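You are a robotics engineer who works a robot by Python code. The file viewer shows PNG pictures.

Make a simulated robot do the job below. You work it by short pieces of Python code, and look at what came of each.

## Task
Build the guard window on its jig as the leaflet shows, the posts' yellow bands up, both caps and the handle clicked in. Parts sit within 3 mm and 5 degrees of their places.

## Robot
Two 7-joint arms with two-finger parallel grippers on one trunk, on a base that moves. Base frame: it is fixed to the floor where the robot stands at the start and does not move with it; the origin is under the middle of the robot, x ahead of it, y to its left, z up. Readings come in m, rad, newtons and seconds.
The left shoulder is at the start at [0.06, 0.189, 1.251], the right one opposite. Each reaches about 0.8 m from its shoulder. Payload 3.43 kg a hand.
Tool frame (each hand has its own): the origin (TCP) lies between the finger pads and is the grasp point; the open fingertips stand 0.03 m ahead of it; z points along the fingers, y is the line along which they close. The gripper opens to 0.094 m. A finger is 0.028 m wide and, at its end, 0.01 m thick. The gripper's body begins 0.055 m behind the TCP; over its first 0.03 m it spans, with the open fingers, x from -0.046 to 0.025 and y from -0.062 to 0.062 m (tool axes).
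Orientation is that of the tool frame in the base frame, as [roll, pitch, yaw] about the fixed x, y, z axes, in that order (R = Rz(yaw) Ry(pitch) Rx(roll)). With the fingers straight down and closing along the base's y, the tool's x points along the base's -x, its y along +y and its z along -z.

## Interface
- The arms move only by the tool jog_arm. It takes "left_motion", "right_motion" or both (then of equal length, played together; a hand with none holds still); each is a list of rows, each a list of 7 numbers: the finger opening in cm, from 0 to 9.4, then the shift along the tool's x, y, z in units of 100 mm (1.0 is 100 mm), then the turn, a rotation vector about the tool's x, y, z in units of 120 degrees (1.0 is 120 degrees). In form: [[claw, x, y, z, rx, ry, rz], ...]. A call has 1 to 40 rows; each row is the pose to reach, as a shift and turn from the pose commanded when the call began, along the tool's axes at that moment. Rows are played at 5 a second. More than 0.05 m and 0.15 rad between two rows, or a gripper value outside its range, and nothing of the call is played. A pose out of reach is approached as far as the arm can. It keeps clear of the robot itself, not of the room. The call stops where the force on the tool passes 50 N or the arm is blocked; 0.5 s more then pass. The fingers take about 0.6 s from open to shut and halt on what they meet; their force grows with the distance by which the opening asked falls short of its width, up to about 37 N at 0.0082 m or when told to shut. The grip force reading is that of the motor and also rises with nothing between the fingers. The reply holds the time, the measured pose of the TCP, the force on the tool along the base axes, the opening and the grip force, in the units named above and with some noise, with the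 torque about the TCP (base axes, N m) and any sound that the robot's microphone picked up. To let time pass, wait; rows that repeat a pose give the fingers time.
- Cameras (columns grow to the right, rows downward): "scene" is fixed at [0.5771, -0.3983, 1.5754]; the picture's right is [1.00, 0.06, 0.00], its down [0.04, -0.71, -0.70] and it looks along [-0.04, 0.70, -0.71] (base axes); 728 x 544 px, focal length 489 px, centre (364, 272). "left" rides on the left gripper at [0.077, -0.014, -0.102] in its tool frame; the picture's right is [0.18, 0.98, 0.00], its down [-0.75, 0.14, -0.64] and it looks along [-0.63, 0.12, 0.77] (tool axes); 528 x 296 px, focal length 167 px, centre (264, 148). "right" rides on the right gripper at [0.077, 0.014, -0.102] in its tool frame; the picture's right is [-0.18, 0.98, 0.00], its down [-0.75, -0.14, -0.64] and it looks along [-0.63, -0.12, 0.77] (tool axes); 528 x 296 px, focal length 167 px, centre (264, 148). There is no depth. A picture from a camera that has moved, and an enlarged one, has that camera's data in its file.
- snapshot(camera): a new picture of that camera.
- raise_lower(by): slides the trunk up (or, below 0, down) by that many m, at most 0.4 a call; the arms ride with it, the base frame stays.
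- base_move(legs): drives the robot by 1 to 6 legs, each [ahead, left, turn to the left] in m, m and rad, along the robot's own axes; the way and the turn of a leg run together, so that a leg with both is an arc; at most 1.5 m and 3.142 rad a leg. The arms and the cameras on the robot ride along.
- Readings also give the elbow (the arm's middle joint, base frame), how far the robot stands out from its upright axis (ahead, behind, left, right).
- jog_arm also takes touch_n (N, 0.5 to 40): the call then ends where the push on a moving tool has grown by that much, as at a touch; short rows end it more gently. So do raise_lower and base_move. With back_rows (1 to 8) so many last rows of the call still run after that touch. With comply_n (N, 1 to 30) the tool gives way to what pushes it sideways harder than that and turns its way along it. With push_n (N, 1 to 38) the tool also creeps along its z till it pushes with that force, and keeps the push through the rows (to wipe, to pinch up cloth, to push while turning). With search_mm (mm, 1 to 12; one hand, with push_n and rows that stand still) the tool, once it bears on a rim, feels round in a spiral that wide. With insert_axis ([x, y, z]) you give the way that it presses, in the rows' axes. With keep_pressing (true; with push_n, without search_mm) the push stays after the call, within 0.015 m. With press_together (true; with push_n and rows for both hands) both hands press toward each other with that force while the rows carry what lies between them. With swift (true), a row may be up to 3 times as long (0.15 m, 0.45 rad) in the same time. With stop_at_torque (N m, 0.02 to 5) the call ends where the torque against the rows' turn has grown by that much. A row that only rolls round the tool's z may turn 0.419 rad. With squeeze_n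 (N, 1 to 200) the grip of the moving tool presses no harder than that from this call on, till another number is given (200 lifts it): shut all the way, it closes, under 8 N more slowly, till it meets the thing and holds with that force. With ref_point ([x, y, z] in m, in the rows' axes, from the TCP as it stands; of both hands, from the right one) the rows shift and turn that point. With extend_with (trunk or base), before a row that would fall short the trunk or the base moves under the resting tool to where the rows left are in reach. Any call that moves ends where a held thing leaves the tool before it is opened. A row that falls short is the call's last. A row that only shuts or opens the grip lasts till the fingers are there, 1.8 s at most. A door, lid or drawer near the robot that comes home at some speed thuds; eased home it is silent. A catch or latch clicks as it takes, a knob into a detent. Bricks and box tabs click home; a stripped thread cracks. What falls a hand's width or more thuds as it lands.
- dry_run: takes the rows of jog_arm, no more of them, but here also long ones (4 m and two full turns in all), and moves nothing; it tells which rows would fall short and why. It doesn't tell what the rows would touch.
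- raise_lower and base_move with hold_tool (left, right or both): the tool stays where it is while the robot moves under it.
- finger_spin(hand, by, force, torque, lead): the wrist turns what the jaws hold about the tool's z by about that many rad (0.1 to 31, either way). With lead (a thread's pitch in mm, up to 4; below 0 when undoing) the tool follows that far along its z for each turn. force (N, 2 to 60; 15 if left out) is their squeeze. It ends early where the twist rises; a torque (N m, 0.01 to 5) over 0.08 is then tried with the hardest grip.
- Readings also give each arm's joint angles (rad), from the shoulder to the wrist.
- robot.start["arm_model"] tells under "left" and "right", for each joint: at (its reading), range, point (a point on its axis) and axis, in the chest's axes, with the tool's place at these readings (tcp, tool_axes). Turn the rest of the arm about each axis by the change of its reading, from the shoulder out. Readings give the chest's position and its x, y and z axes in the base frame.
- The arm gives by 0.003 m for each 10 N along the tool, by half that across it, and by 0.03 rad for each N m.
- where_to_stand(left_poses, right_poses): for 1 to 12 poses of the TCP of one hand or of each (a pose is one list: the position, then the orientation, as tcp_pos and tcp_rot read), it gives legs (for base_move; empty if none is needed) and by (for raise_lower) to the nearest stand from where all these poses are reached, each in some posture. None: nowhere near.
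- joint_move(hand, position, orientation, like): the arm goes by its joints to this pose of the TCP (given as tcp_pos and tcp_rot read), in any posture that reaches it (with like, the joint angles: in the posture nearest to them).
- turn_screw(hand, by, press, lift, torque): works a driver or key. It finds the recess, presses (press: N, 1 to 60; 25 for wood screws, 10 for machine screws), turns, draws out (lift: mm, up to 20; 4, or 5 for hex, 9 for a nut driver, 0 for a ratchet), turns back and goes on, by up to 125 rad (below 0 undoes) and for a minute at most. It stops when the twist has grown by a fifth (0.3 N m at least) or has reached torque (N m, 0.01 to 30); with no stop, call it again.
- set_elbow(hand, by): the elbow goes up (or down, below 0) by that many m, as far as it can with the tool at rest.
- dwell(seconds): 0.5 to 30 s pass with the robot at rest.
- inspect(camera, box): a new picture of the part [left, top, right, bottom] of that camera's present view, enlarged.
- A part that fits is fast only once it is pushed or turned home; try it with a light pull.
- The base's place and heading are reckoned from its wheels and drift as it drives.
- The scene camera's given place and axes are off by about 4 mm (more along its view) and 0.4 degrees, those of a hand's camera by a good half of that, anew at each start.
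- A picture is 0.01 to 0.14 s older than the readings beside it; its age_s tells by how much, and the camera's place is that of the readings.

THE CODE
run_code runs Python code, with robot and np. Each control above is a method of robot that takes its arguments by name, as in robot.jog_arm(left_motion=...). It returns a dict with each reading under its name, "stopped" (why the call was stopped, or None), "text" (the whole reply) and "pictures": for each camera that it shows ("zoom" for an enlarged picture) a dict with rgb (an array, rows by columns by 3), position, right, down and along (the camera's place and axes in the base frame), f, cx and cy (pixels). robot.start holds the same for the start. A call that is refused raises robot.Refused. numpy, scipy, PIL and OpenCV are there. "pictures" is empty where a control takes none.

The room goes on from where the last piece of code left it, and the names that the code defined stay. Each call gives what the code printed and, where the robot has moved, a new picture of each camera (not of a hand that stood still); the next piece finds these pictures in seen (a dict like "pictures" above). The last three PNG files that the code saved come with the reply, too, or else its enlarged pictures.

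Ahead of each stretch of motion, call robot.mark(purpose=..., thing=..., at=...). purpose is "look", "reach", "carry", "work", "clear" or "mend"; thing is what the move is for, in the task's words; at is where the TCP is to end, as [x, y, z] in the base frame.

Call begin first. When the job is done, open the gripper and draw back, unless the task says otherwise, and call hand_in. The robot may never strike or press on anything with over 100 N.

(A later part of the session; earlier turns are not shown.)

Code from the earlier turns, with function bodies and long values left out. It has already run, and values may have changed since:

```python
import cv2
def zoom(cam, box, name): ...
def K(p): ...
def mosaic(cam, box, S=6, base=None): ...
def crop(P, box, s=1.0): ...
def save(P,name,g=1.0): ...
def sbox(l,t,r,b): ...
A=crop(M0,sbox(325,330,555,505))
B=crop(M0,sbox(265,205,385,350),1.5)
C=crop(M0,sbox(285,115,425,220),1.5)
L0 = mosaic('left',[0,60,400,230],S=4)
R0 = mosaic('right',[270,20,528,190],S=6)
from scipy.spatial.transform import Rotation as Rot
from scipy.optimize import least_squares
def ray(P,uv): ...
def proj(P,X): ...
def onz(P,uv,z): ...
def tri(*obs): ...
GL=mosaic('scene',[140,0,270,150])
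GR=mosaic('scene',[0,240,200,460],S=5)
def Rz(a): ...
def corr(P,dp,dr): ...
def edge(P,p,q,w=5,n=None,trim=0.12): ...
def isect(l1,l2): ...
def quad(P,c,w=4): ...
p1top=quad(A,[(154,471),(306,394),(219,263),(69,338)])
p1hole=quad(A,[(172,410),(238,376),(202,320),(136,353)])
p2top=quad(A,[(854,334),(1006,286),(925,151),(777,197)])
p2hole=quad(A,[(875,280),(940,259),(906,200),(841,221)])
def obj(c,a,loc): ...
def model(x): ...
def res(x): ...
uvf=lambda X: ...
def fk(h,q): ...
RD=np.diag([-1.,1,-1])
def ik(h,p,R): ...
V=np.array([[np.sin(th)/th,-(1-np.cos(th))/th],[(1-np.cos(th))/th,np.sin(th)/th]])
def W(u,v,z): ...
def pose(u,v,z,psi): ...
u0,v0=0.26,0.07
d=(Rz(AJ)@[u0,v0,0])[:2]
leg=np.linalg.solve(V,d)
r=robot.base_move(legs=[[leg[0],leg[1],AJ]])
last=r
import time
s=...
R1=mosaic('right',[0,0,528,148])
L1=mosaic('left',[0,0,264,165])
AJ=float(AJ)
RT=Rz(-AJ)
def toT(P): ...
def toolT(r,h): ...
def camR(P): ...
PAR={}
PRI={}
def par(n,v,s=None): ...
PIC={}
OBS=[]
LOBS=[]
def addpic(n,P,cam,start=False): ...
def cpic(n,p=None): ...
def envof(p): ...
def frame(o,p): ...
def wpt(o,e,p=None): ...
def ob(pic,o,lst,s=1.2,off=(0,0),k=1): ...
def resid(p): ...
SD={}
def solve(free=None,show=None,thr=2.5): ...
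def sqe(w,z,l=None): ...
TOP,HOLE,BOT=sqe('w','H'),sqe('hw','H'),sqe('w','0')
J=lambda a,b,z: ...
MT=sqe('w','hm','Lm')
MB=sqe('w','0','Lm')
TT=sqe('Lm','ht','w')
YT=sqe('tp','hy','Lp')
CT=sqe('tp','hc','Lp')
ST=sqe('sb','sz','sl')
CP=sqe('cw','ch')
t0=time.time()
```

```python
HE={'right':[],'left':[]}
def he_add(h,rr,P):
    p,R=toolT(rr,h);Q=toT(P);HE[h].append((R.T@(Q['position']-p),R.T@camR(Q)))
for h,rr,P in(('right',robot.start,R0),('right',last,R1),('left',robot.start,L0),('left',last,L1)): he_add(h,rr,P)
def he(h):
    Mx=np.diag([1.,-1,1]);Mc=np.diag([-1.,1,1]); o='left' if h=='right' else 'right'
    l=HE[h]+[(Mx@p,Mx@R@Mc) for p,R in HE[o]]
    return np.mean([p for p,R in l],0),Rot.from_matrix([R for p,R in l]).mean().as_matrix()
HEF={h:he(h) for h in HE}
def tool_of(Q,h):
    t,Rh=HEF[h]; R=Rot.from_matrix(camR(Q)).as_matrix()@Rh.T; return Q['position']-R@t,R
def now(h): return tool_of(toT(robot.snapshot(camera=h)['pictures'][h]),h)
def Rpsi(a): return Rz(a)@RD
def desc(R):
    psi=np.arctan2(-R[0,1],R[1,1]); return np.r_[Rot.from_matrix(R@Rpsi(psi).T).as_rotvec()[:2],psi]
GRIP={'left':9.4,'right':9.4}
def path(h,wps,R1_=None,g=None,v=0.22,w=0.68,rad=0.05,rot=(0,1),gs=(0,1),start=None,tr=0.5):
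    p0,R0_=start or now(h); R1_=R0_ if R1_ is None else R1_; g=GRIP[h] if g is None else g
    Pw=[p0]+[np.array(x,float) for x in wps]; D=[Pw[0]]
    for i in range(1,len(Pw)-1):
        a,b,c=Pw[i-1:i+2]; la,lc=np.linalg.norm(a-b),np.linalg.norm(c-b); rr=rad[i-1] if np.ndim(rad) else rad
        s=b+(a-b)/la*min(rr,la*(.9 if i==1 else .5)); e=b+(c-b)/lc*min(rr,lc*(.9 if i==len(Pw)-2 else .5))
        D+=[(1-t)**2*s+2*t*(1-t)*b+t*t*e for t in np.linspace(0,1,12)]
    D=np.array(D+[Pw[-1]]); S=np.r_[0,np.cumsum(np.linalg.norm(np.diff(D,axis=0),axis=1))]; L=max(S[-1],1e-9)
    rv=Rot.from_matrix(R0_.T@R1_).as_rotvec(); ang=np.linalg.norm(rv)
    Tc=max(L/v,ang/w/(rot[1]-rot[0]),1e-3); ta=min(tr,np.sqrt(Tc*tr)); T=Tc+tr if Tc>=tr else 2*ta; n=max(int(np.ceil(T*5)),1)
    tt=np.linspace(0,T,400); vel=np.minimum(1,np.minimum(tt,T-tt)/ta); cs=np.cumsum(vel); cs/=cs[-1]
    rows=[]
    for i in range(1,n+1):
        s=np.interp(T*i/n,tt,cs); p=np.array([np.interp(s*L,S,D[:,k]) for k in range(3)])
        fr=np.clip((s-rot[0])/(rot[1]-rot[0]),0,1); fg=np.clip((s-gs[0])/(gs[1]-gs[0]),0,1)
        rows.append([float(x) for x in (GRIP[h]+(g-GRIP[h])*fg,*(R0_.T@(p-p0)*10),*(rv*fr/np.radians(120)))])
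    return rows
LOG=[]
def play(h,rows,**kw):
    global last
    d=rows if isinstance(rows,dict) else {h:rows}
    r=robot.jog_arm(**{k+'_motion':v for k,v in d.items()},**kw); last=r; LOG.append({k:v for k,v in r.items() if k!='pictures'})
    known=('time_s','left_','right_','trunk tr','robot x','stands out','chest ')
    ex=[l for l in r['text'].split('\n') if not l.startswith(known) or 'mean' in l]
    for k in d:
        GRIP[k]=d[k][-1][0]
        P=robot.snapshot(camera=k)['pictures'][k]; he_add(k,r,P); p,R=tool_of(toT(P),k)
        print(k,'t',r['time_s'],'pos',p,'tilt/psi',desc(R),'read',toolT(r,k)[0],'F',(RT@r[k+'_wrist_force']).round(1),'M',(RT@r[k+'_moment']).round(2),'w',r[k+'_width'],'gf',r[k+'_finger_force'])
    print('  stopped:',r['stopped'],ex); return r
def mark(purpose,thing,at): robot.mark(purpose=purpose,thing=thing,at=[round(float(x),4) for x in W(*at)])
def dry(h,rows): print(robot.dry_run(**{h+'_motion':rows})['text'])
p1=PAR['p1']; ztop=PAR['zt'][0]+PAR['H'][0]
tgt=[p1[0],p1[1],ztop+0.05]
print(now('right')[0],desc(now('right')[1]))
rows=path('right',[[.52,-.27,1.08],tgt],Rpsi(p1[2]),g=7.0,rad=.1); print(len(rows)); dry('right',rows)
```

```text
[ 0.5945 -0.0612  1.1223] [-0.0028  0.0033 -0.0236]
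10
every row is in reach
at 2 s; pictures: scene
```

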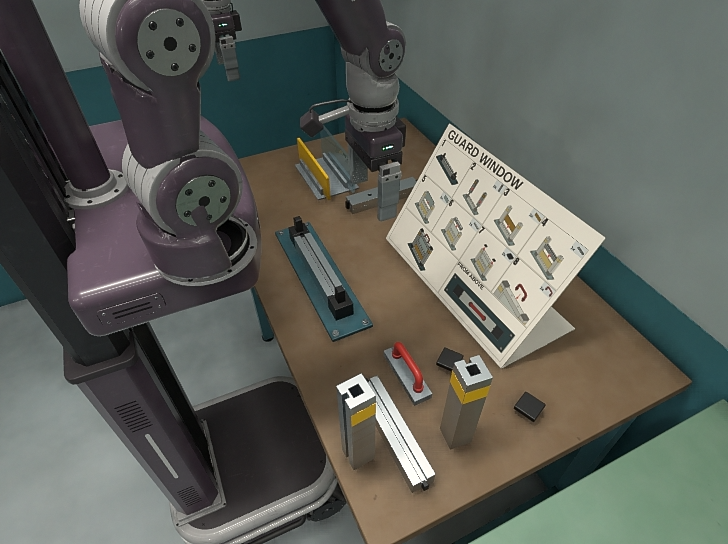

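```python
SH1=mosaic('scene',[295,90,420,230]); TP={'SH1':now('right')}
mark('reach','first post',[p1[0],p1[1],ztop-0.025])
play('right',rows)
R2=mosaic('right',[120,0,528,210]); save(crop(R2,[0,0,2448,1260],.75),'a.png',.8)
```

```text
right t 4.9 pos [ 0.4533 -0.3061  1.0273] tilt/psi [ 0.0025 -0.0031  0.0818] read [ 0.4524 -0.3064  1.0273] F [-0.8  0.2  0.8] M [-0.01 -0.   -0.02] w 0.0689 gf 0.1
  stopped: None ["right joints allow a turn about the tool's z of: [6.283, -1.92]"]
at 5 s; pictures: scene, right, a.png
```

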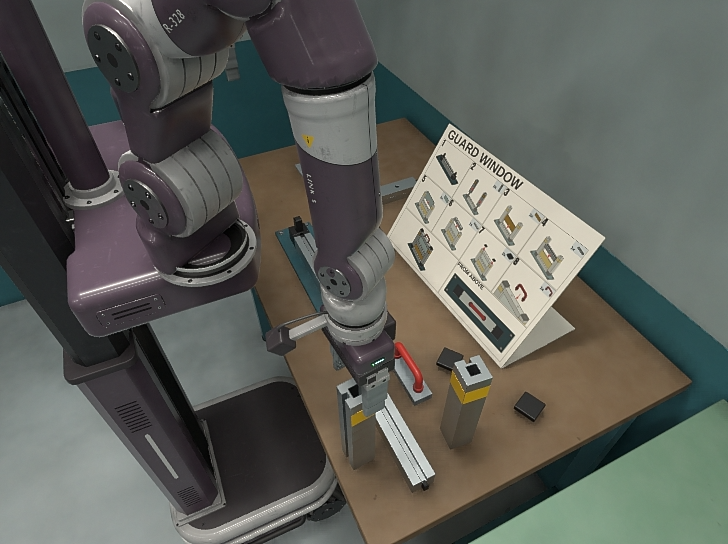

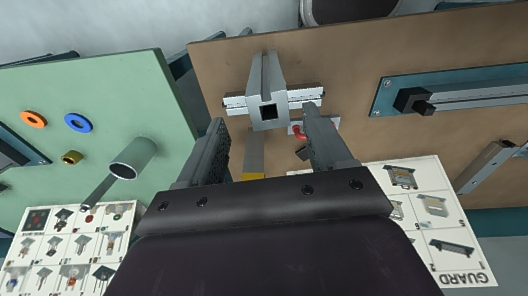

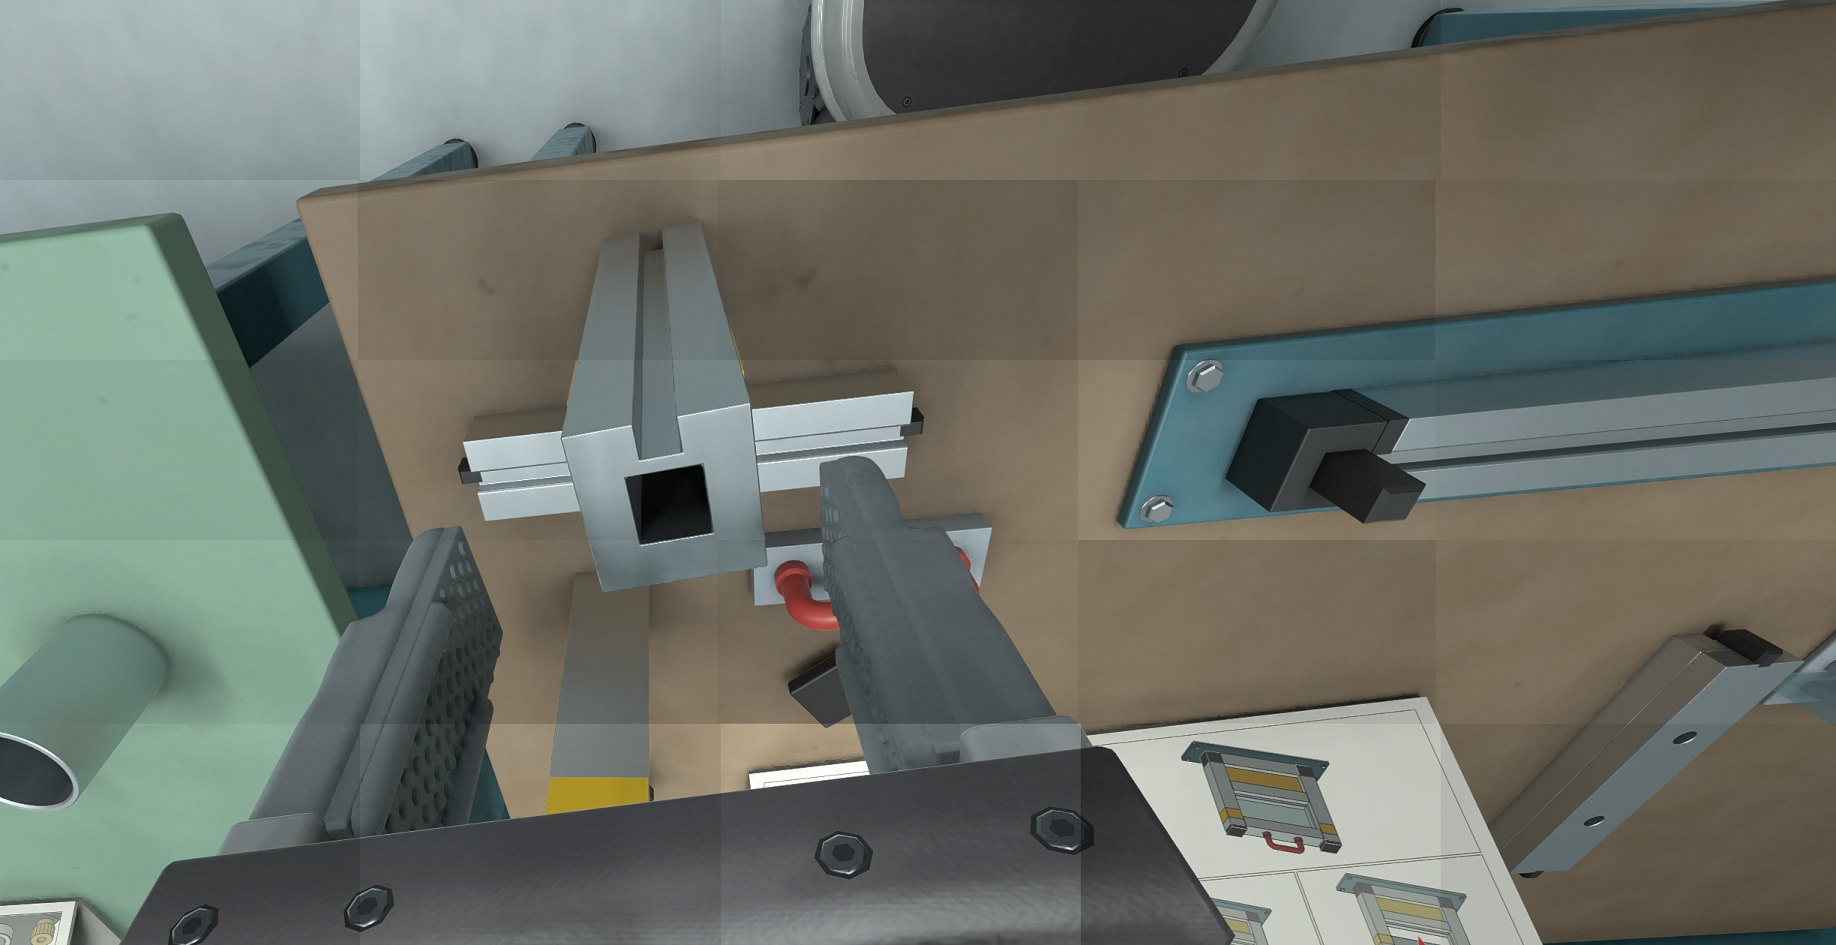

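```python
addpic('R2',R2,'right')
k=.75
ob('R2','p1',list(zip(TOP,quad(R2,np.array([(561,438),(603,592),(766,567),(750,403)])/k,3)))+list(zip(HOLE,quad(R2,np.array([(625,477),(640,545),(713,533),(704,463)])/k,3))),.8)
ob('R2','p1',[(BOT[0],(602,240)),(BOT[3],(700,222)),('-w/2,-gw/2,H',(631,425)),('-w/2,gw/2,H',(678,416)),('-w/2+gd,-gw/2,H',(638,460)),('-w/2+gd,gw/2,H',(683,452))],2,k=k)
ob('R2','mid',[(MT[0],(463,442)),(MT[1],(486,521)),(MT[2],(905,476)),(MT[3],(913,391))],1.5,k=k)
ob('R2','jig',[('-bx,-by,bz',(1210,377)),('bx,-by,bz',(1160,511)),(J(-1,-2,'hb'),(1306,428)),(J(1,-2,'hb'),(1270,511)),(J(-1,-2,'hp'),(1260,399)),(J(1,-2,'hp'),(1226,478)),(J(-1,-1,'hb'),(1409,418))],1.5,k=k)
ob('R2','top',[('-hd/2,0,ht',(1685,738)),('hd/2,0,ht',(1594,821.5))],1.5,k=k)
ob('R2','stand',[(ST[1],(755,605)),(ST[3],(992,527))],2,k=k)
HR=mosaic('right',[132,160,396,234]); HL=mosaic('left',[132,160,396,234])
SH2=mosaic('scene',[262,290,402,430]); TP['SH2']=now('right')
save(np.vstack([HR['rgb'],HL['rgb']]),'a.png',.7); save(np.hstack([SH1['rgb'],SH2['rgb']]),'b.png',.7)
```

```text
at 5 s; pictures: a.png, b.png
```

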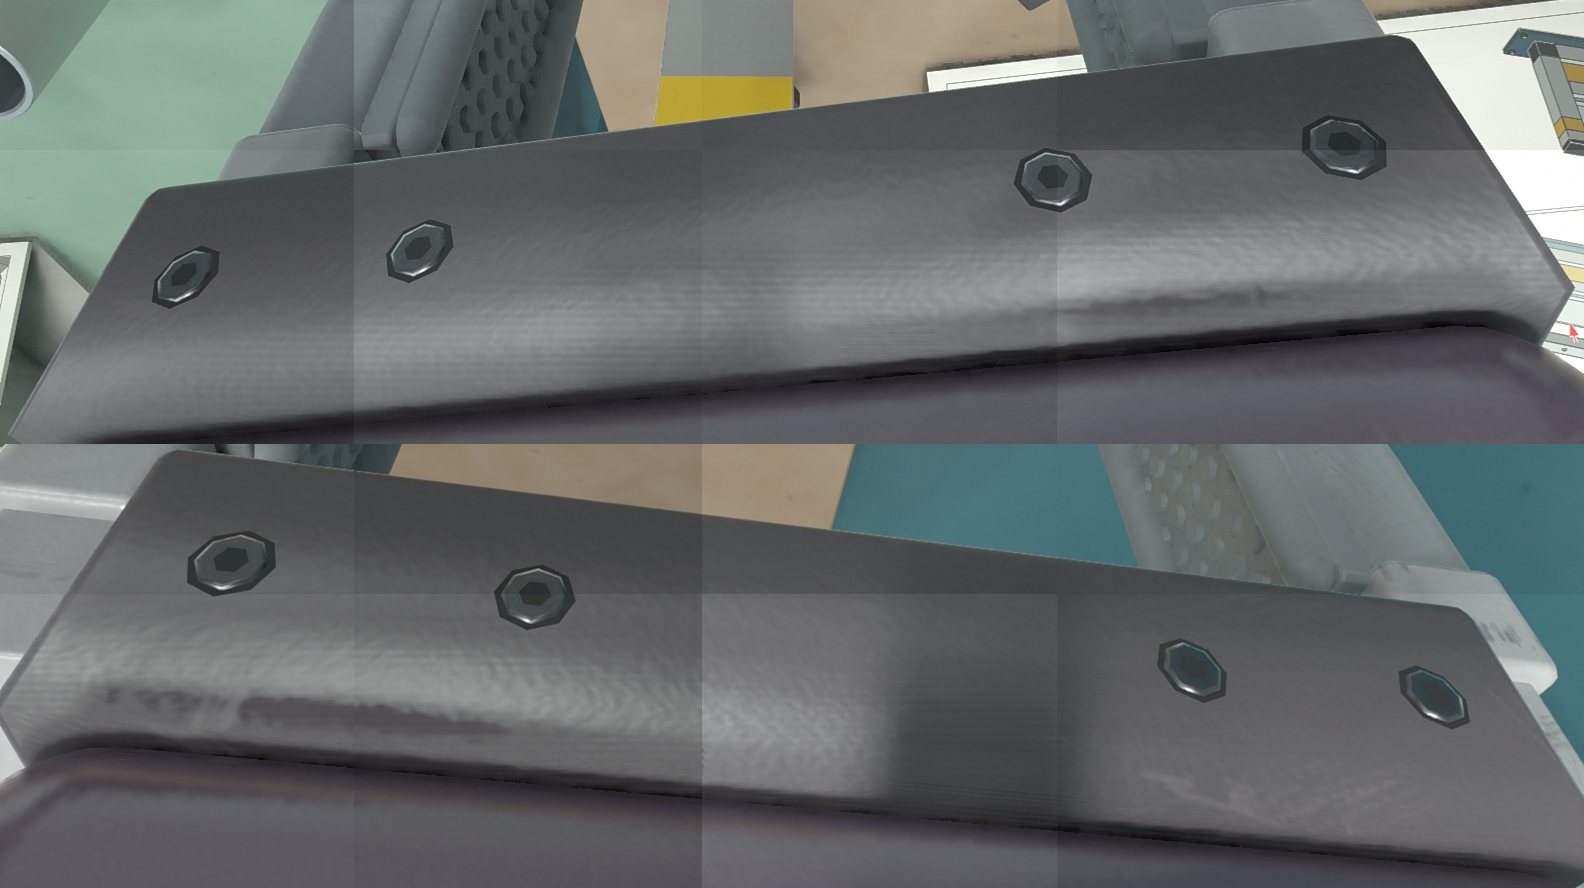

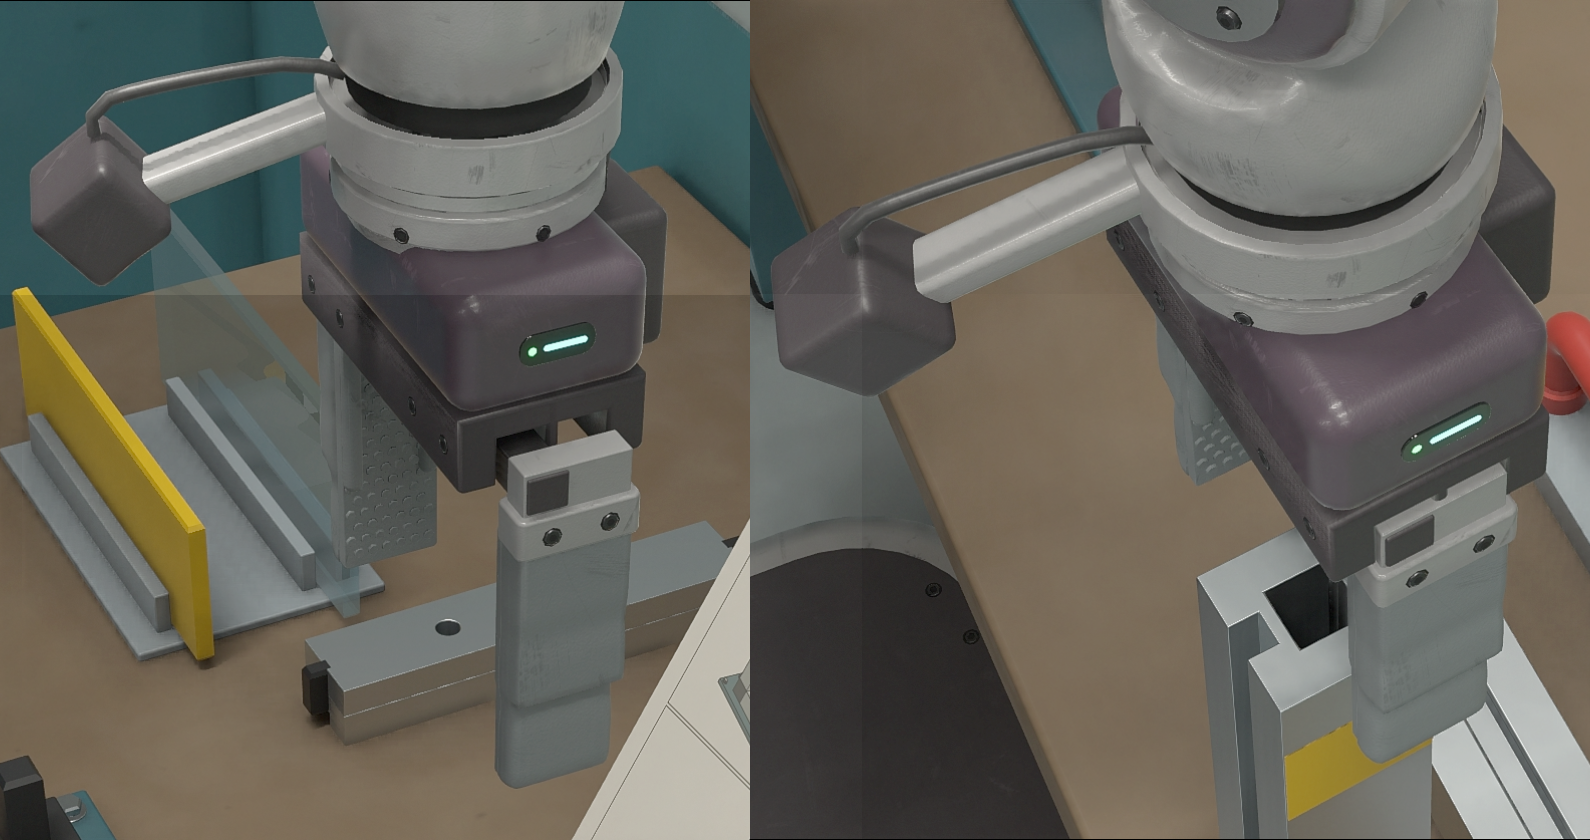

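```python
TP['GR']=tool_of(toT(R0),'right');TP['GL']=tool_of(toT(L0),'left')
def frame(o,p):
    if o=='I': return np.zeros(3),np.eye(3)
    c=p[o]
    if o.startswith('n_t'):
        t,R=TP[o[3:]]; t=t+c[:3]; R=Rot.from_rotvec(c[3:]).as_matrix()@R
        if o[3:] in('GR','GL'): od=p['odo']; t=Rz(od[2])@t+[od[0],od[1],0]; R=Rz(od[2])@R
        return t,R
    if len(c)==3: return np.array([c[0],c[1],p['zt'][0]]),Rz(c[2])
    return c[:3],Rot.from_rotvec([c[3],c[4],0]).as_matrix()@Rz(c[5])
def handpic(P,h):
    Q=dict(P); t,R=HEF[h]; Q['position']=t; Q['right'],Q['down'],Q['along']=R.T; return Q
HEF={h:he(h) for h in HE}
PIC['HR']=(handpic(HR,'right'),'right',False);PIC['HL']=(handpic(HL,'left'),'left',False)
for n,v in dict(gx=.0245,gy1=.025,gy2=.045,gz=-.063,lx=.008,ly=-.056,lz=-.085,fr=.033,fz=-.108,fx=.008,fy=.018,fz2=-.045).items(): par(n,v,.02)
SCR=['gx,-gy2,gz','gx,-gy1,gz','gx,gy1,gz','gx,gy2,gz']
ob('HR','I',zip(SCR,[(184,276),(418.5,249.5),(1052.5,177.5),(1344.5,144)]),1); ob('HL','I',zip(SCR,[(231,560),(535,594.5),(1193,669),(1436,696)]),1,off=(0,-444))
def addhand(n,P,lst,off=(0,0),s=1.2):
    addpic(n,P,'scene'); par('n_t'+n,np.zeros(6),[.0003]*3+[.0007]*3); ob(n,'n_t'+n,lst,s,off=off)
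LED='lx,ly,lz';FL=lambda a:f'fr*{np.cos(np.radians(a))},fr*{np.sin(np.radians(a))},fz';FS=lambda sx,w_,sy=-1:f'{sx}*fx,{sy}*({w_/2}+fy),fz2'
addhand('SH1',SH1,list(zip(SCR,[(443,442),(412,406.5),(340,317.5),(312.5,285)]))+[(LED,(532.5,352)),(FL(-90),(543.5,233.5)),(FL(-30),(401.5,235)),(FS(1,.094),(552,537)),(FS(-1,.094),(610,522))])
addhand('SH2',SH2,list(zip(SCR,[(1309,528),(1264,458),(1159,298),(1120,238)]))+[(LED,(1416.5,449)),(FL(-90),(1418.5,300)),(FL(-30),(1243.5,319.5)),(FS(1,.0689),(1417,578.5)),(FS(-1,.0689),(1484,543.5))],off=(-750,0))
addhand('GR',GR,[('-'+SCR[0],(676.5,678.5)),('-'+SCR[1],(714,597)),(LED,(431,636)),(FL(-90),(491.5,495.5)),(FL(-150),(682,414)),(FS(1,.094),(481,831.5)),(FS(-1,.094),(562,836))])
addhand('GL',GL,[(LED,(398.5,454)),(FL(-90),(435,369.5)),(FL(-150),(536,345.5)),(FS(1,.094),(412.5,606)),(FS(-1,.094),(460.5,607.5))])
t0=time.time();solve();print(time.time()-t0)
```

```text
rms 2.78 n 223
 out A p2 -w/2,w/2,0 [ 0.8 -5.2]
 out R0 p1 -w/2,-w/2,H [-4.1 -6.8]
 out R2 p1 -w/2,w/2,H [-2.3  0. ]
 out R2 jig -1*w/2,-Lj/2-w/2,hb [ 4.7 -0.1]
 out SH1 n_tSH1 fr*6.123233995736766e-17,fr*-1.0,fz [-5.8  3.9]
 out SH1 n_tSH1 fr*0.8660254037844387,fr*-0.49999999999999994,fz [-25.5  -5.1]
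 out SH2 n_tSH2 fr*6.123233995736766e-17,fr*-1.0,fz [-4.3 18.6]
 out SH2 n_tSH2 fr*0.8660254037844387,fr*-0.49999999999999994,fz [-31.5   0.8]
 out GR n_tGR fr*6.123233995736766e-17,fr*-1.0,fz [-41.2  12.1]
 out GR n_tGR fr*-0.8660254037844387,fr*-0.49999999999999994,fz [-7.2 17.2]
 out GL n_tGL fr*6.123233995736766e-17,fr*-1.0,fz [-19.6  -1.4]
scene [ 0.0085  0.007  -0.0078  0.0038  0.0068  0.0092] +- [0.0005 0.0004 0.0015 0.0005 0.0005 0.0007]
left [-0.0008  0.0001 -0.0004 -0.0011 -0.0008  0.0008] +- [0.0001 0.0009 0.001  0.0011 0.0011 0.0007]
right [ 0.     -0.0021 -0.003   0.0014 -0.0004  0.0012] +- [0.0001 0.0009 0.001  0.0007 0.0006 0.0006]
odo [ 0.0051 -0.0011  0.0017] +- [0.0003 0.0006 0.001 ]
zt [0.7806] +- [0.0014]
w [0.0395] +- [0.0001]
H [0.1987] +- [0.0004]
hw [0.0171] +- [0.0001]
gw [0.0098] +- [0.0003]
gd [0.0078] +- [0.0002]
Lj [0.2396] +- [0.0003]
hb [0.0443] +- [0.0004]
hp [0.0104] +- [0.0005]
bx [0.033] +- [0.0001]
by [0.1678] +- [0.0002]
bz [0.0143] +- [0.0005]
sw [0.0154] +- [0.0004]
st [0.0123] +- [0.0002]
sh [0.0349] +- [0.0003]
Lm [0.1966] +- [0.0003]
hm [0.0288] +- [0.0004]
ht [0.0291] +- [0.0005]
hd [0.0799] +- [0.0005]
Lp [0.2145] +- [0.0006]
tp [0.0075] +- [0.0004]
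hy [0.0731] +- [0.0006]
hc [0.1017] +- [0.0009]
sl [0.1193] +- [0.0005]
sb [0.0357] +- [0.0004]
sz [0.0149] +- [0.0006]
cw [0.0392] +- [0.0004]
ch [0.02] +- [0.0006]
p1 [ 0.452  -0.301   0.0815] +- [0.0003 0.0002 0.0018]
p2 [ 0.6142 -0.3429 -0.1148] +- [0.0003 0.0002 0.0021]
jig [ 0.5465  0.1048 -0.001 ] +- [0.0003 0.0003 0.0009]
mid [ 0.5199 -0.2951  0.0097] +- [0.0003 0.0003 0.0013]
top [0.8023 0.2933 0.0085] +- [0.0005 0.0005 0.0022]
yel [ 0.6716  0.4546 -0.0009] +- [0.0006 0.0005 0.0028]
clr [0.7411 0.4541 0.0025] +- [0.0008 0.0009 0.0033]
stand [ 0.5963 -0.2047  0.0004] +- [0.0004 0.0003 0.0036]
cap1 [ 0.68   -0.2185  0.6078] +- [0.0005 0.0005 0.0135]
cap2 [ 0.752  -0.3596  0.3815] +- [0.0006 0.0005 0.0133]
gx [0.0244] +- [0.0002]
gy1 [0.0216] +- [0.0001]
gy2 [0.0394] +- [0.0001]
gz [-0.0644] +- [0.0014]
lx [0.0066] +- [0.0002]
ly [-0.0484] +- [0.0003]
lz [-0.0888] +- [0.0014]
fr [0.0364] +- [0.0004]
fz [-0.1097] +- [0.0014]
fx [0.0075] +- [0.0001]
fy [0.0161] +- [0.0003]
fz2 [-0.0485] +- [0.0014]
4.774775505065918
at 5 s; pictures: none, as the robot has not moved
```

```python
import re
OBS[:]=[o for o in OBS if not o[2].co_filename.startswith('fr*')]
for k in('fr','fz'): PAR.pop(k)
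par('wj',.04);par('wr',.04)
def sub(o):
    e=o[2].co_filename; n={'jig':'wj','mid':'wr','top':'wr'}.get(o[1])
    if n: e=re.sub(r'\bw\b',n,e)
    return (o[0],o[1],compile(e,e,'eval'),o[3],o[4])
OBS[:]=[sub(o) for o in OBS]
solve()
for k in PAR:
    if k.startswith('n_'): print(k,PAR[k])
print(HEF)
```

```text
rms 0.69 n 215
 out A p2 -w/2,w/2,0 [ 0.9 -5.2]
 out R0 p1 -w/2,-w/2,H [-4.  -6.6]
 out R2 p1 -w/2,w/2,H [-2.3  0.1]
 out R2 jig -1*wj/2,-Lj/2-wj/2,hb [ 4.6 -0.3]
scene [ 0.0087  0.0071 -0.0077  0.0036  0.0071  0.0092] +- [0.0005 0.0004 0.0015 0.0005 0.0005 0.0007]
left [-0.0008  0.0002 -0.0003 -0.0008 -0.0009  0.0008] +- [0.0001 0.0009 0.001  0.0011 0.0011 0.0007]
right [ 0.     -0.002  -0.0029  0.0015 -0.0006  0.0011] +- [0.0001 0.0009 0.001  0.0007 0.0006 0.0006]
odo [ 0.0052 -0.001   0.0016] +- [0.0004 0.0006 0.001 ]
zt [0.7805] +- [0.0014]
w [0.0395] +- [0.0001]
H [0.1987] +- [0.0004]
hw [0.0171] +- [0.0001]
gw [0.0098] +- [0.0003]
gd [0.0078] +- [0.0002]
Lj [0.2396] +- [0.0003]
hb [0.0443] +- [0.0004]
hp [0.0105] +- [0.0005]
bx [0.033] +- [0.0001]
by [0.1678] +- [0.0002]
bz [0.0142] +- [0.0005]
sw [0.0154] +- [0.0004]
st [0.0123] +- [0.0002]
sh [0.0349] +- [0.0003]
Lm [0.1966] +- [0.0003]
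hm [0.0289] +- [0.0004]
ht [0.029] +- [0.0005]
hd [0.0799] +- [0.0005]
Lp [0.2145] +- [0.0006]
tp [0.0075] +- [0.0004]
hy [0.073] +- [0.0006]
hc [0.1016] +- [0.0009]
sl [0.1193] +- [0.0005]
sb [0.0357] +- [0.0004]
sz [0.015] +- [0.0006]
cw [0.0392] +- [0.0004]
ch [0.02] +- [0.0006]
p1 [ 0.452  -0.3011  0.0815] +- [0.0003 0.0002 0.0018]
p2 [ 0.6142 -0.3429 -0.1149] +- [0.0003 0.0002 0.0021]
jig [ 0.5465  0.1047 -0.001 ] +- [0.0003 0.0003 0.0009]
mid [ 0.5199 -0.2952  0.0096] +- [0.0003 0.0003 0.0013]
top [0.8024 0.2932 0.0083] +- [0.0005 0.0005 0.0022]
yel [ 0.6717  0.4546 -0.0009] +- [0.0006 0.0005 0.0028]
clr [0.7412 0.4541 0.0024] +- [0.0008 0.0009 0.0033]
stand [ 0.5963 -0.2047  0.0003] +- [0.0004 0.0003 0.0036]
cap1 [ 0.68   -0.2186  0.6078] +- [0.0005 0.0005 0.0135]
cap2 [ 0.752  -0.3597  0.3815] +- [0.0006 0.0005 0.0133]
gx [0.0244] +- [0.0002]
gy1 [0.0216] +- [0.0001]
gy2 [0.0393] +- [0.0001]
gz [-0.0645] +- [0.0014]
lx [0.0065] +- [0.0002]
ly [-0.0483] +- [0.0003]
lz [-0.0888] +- [0.0014]
fx [0.0075] +- [0.0001]
fy [0.016] +- [0.0003]
fz2 [-0.0484] +- [0.0014]
wj [0.0396] +- [0.0001]
wr [0.0395] +- [0.0002]
n_R0 [-0.0001 -0.0001  0.0001  0.0001 -0.0005 -0.    ]
n_L0 [ 0.0001 -0.      0.      0.0001  0.0003  0.0002]
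n_R1 [ 0.0001  0.0004 -0.0002 -0.0006  0.0009 -0.0001]
n_L1 [-0.0001  0.     -0.     -0.0001 -0.0003 -0.0003]
n_R2 [-0.     -0.0003  0.0001  0.0005 -0.0005 -0.0002]
n_tSH1 [ 0.0001  0.0001  0.0002 -0.0002  0.     -0.    ]
n_tSH2 [-0.0001 -0.0001 -0.      0.0002  0.     -0.0002]
n_tGR [ 0.0003  0.0001  0.     -0.0001  0.0002 -0.    ]
n_tGL [-0.0002 -0.0001 -0.0002  0.0001 -0.0001 -0.    ]
{'right': (array([ 0.0765,  0.0145, -0.1025]), array([[-0.1851, -0.7537, -0.6306],
       [ 0.9827, -0.1418, -0.119 ],
       [ 0.0003, -0.6417,  0.7669]])), 'left': (array([ 0.0765, -0.0145, -0.1025]), array([[ 0.1851, -0.7537, -0.6306],
       [ 0.9827,  0.1418,  0.119 ],
       [-0.0003, -0.6417,  0.7669]]))}
at 5 s; pictures: none, as the robot has not moved
```

```python
p1=PAR['p1']; ztop=PAR['zt'][0]+PAR['H'][0]
rows=path('right',[[p1[0],p1[1],1.0],[p1[0],p1[1],ztop-0.022]],Rpsi(p1[2]),v=.12,rad=.02)
play('right',rows)
def grip(h,g,**kw): return play(h,[[g,0,0,0,0,0,0]],**kw)
pre=now('right')
if np.linalg.norm(pre[0][:2]-p1[:2])<0.002: grip('right',0)
```

```text
right t 6.5 pos [ 0.4515 -0.301   0.9564] tilt/psi [ 0.0023 -0.0024  0.0813] read [ 0.4508 -0.3019  0.957 ] F [-0.8  0.6  0.1] M [-0.01  0.03 -0.01] w 0.0689 gf 0.2
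  stopped: None ["right joints allow a turn about the tool's z of: [6.283, -4.712]"]
right t 8.0 pos [ 0.4513 -0.3008  0.956 ] tilt/psi [ 0.0006 -0.0016  0.082 ] read [ 0.4506 -0.3016  0.9566] F [ 0.1  0.3 -0.1] M [ 0.05 -0.03  0.  ] w 0.0445 gf 36.9
  stopped: None ['left_mean force: [0.0, -0.04, -0.06]', 'right_mean force: [0.09, -0.14, 0.22]', "right joints allow a turn about the tool's z of: [6.283, -4.712]"]
at 8 s; pictures: scene, right
```

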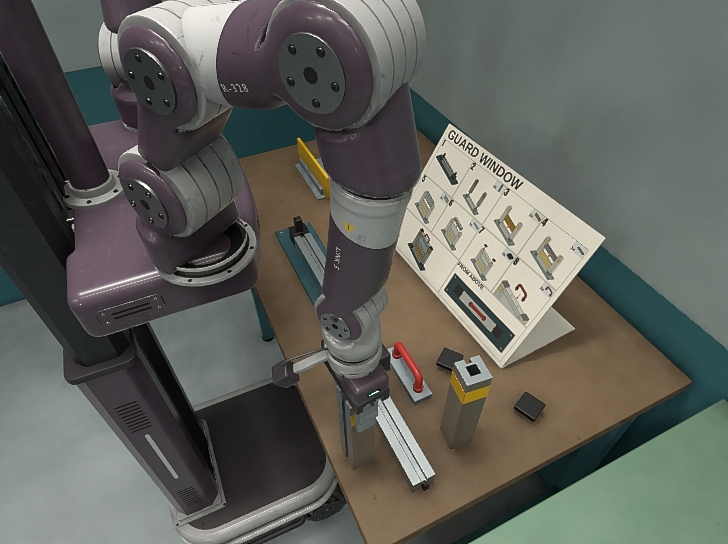

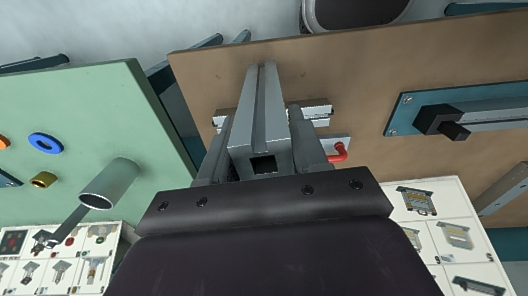

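```python
R3=mosaic('right',[176,49,352,197]); save(R3,'a.png',.7)
SH3=mosaic('scene',[310,365,432,480]); save(crop(SH3,[0,0,732,690],1.5),'b.png',.7); TP['SH3']=now('right')
```

```text
at 8 s; pictures: a.png, b.png
```

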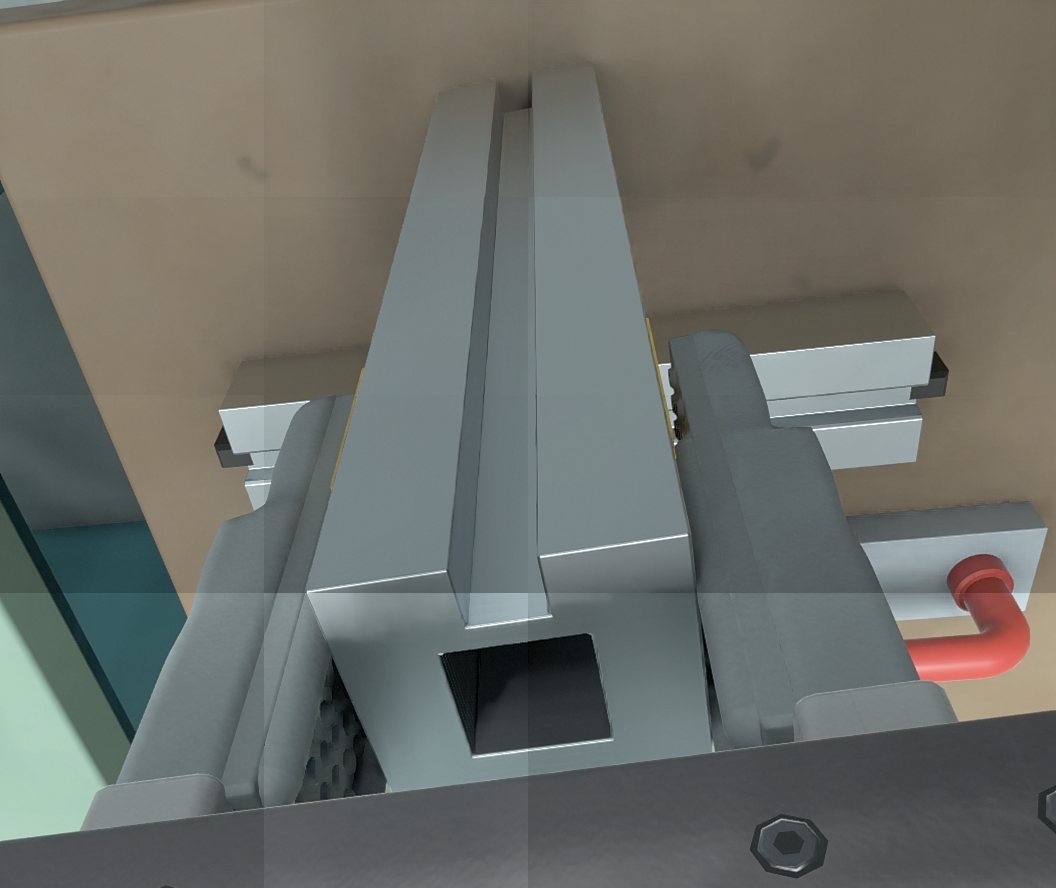

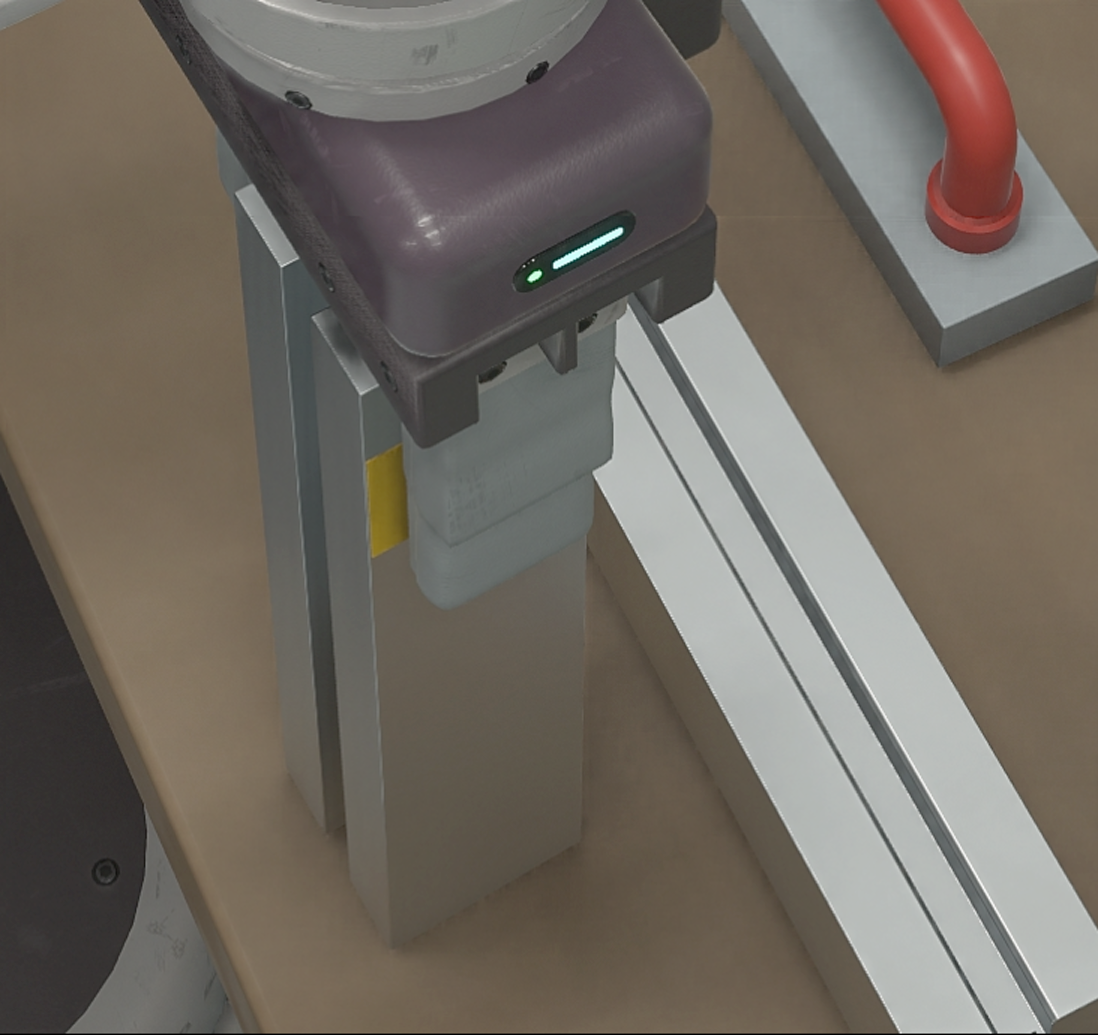

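```python
addpic('R3',R3,'right'); par('p1g',[*PAR['p1'][:2],PAR['zt'][0],0,0,PAR['p1'][2]],[.0005,.0005,.001,.003,.003,.01])
addhand('SH3',SH3,[(LED,(534.5/1.5,275.5/1.5))])
ob('R3','p1g',[(TOP[0],(307,593)),(TOP[3],(688,534)),(BOT[0],(439,93)),(BOT[3],(594,63)),('-w/2,-gw/2,H',(447,571)),('-w/2,gw/2,H',(539,557)),('-w/2+gd,-gw/2,H',(467,627)),('-w/2+gd,gw/2,H',(550,615))]+list(zip(HOLE,[(440,654),(473,756),(613,739),(592,633)])),1.5)
ob('R3','mid',[(re.sub(r'\bw\b','wr',e),uv) for e,uv in [(MT[0],(219,410)),(MT[3],(935,336)),(MT[2],(916,461))]],1.5)
ob('SH3','p1g',[(TOP[0],(361,396)),(TOP[3],(235,193)),(BOT[0],(393,949)),(BOT[1],(581,844))],1.5,k=1.5)
solve(show=['p1','p1g','jig','zt','H','w','Lj','right'])
def inhand(o,tp):
    t,R=frame(o,PAR); return tp[1].T@(t-tp[0]),tp[1].T@R
def tool_for(ih,t,R):
    Rt=R@ih[1].T; return np.array(t)-Rt@ih[0],Rt
IH=inhand('p1g',now('right')); print(IH)
tg,Rg=tool_for(IH,wpt('jig','0,Lj/2,hb+sh+0.012'),Rz(PAR['jig'][2]+np.pi/2)); print(tg,desc(Rg))
p0=now('right')[0]
rows=path('right',[p0+[0,0,.105],[.545,-.17,1.07],[tg[0],tg[1],1.072],tg],Rg,rad=[.055,.08,.022],rot=(.15,.85),v=.21); print(len(rows))
d=robot.dry_run(right_motion=rows)['text']; print(d)
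if d.startswith('every row'):
    mark('carry','first post',tg-[0,0,.047]); play('right',rows)
```

```text
rms 0.69 n 235
 out A p2 -w/2,w/2,0 [ 0.8 -4.9]
 out R0 p1 -w/2,-w/2,H [-4.1 -6.8]
 out R2 p1 -w/2,w/2,H [-2.2  0.1]
 out R2 jig -1*wj/2,-Lj/2-wj/2,hb [ 4.6 -0.3]
p1 [ 0.4522 -0.3009  0.0818] +- [0.0002 0.0002 0.0017]
p1g [ 0.4518 -0.3008  0.7805  0.0007  0.0003  0.0813] +- [0.0003 0.0003 0.0008 0.0012 0.0012 0.0035]
jig [ 0.5466  0.1047 -0.0008] +- [0.0003 0.0003 0.0008]
zt [0.7807] +- [0.0009]
H [0.1987] +- [0.0004]
w [0.0395] +- [0.0001]
Lj [0.2395] +- [0.0003]
right [ 0.     -0.002  -0.0029  0.0015 -0.0005  0.0009] +- [0.0001 0.0006 0.0007 0.0006 0.0006 0.0006]
(array([-0.0003, -0.0001,  0.1755]), array([[-1.    , -0.0007, -0.0019],
       [-0.0007,  1.    , -0.0003],
       [ 0.0019, -0.0003, -1.    ]]))
[0.5465 0.2238 1.0474] [ 0.0019 -0.0003  1.5706]
19
every row is in reach
right t 12.7 pos [0.5469 0.2236 1.0478] tilt/psi [0.0013 0.0005 1.5704] read [0.5467 0.2238 1.0478] F [-0.1 -0.5 -3. ] M [-0.03  0.01 -0.01] w 0.0445 gf 37.3
  stopped: None ["right joints allow a turn about the tool's z of: [3.491, -2.443]"]
at 13 s; pictures: scene, right
```

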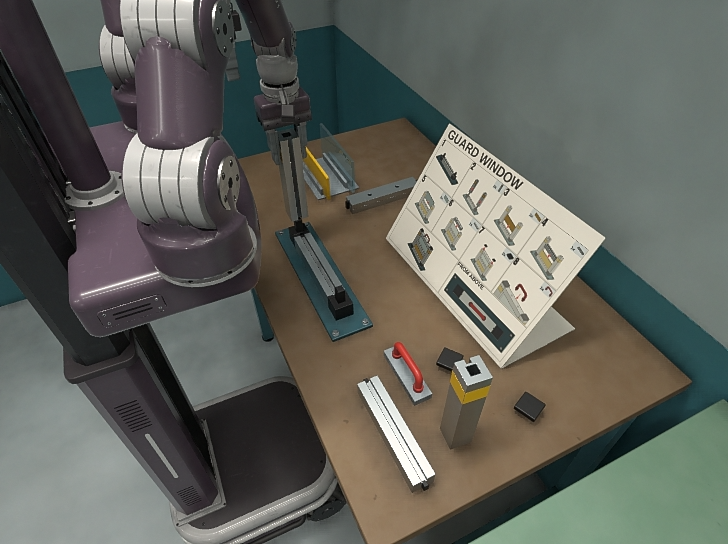

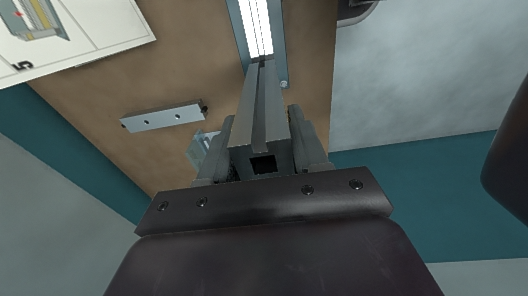

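```python
R4=mosaic('right',[110,0,330,185]); L4=mosaic('left',[0,0,176,120]); S4=mosaic('scene',[245,85,335,250]); TP['S4']=now('right')
addpic('R4',R4,'right');addpic('L4',L4,'left');addpic('S4',S4,'scene')
def boxe(x0,x1,y0,y1,z0,z1):
    c=np.array([[x,y,z] for x in(x0,x1) for y in(y0,y1) for z in(z0,z1)]); return [(c[i],c[j]) for i in range(8) for j in range(i) if bin(i^j).count('1')==1]
def overlay(n,items,g=.7):
    P=cpic(n); im=np.ascontiguousarray((255*(P['rgb']/255.)**g).astype(np.uint8))
    for (t,R),E,col in items:
        for a,b in E:
            for q in(a,b):
                u=proj(P,t+R@q)-.5
                if np.abs(u).max()<1e4: cv2.circle(im,tuple(int(x*16) for x in u),24,col,-1,cv2.LINE_AA,4)
    return im
def held(ih,tp): return tp[0]+tp[1]@ih[0],tp[1]@ih[1]
e=envof(PAR);w=e['w']
POST=boxe(-w/2,w/2,-w/2,w/2,0,e['H'])
JIG=sum([boxe(-w/2,w/2,s*e['Lj']/2-w/2,s*e['Lj']/2+w/2,e['hp'],e['hb'])+boxe(-e['sw']/2,e['sw']/2,s*e['Lj']/2-e['sw']/2,s*e['Lj']/2+e['sw']/2,e['hb'],e['hb']+e['sh']-.003) for s in(1,-1)],[])
it=[(held(IH,TP['S4']),POST,(255,0,0)),(frame('jig',PAR),JIG,(0,255,0))]
save(overlay('R4',it),'a.png');save(overlay('L4',it),'b.png');save(cv2.resize(overlay('S4',it),None,fx=1.5,fy=1.5,interpolation=cv2.INTER_CUBIC),'c.png')
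```

```text
at 13 s; pictures: a.png, b.png, c.png
```

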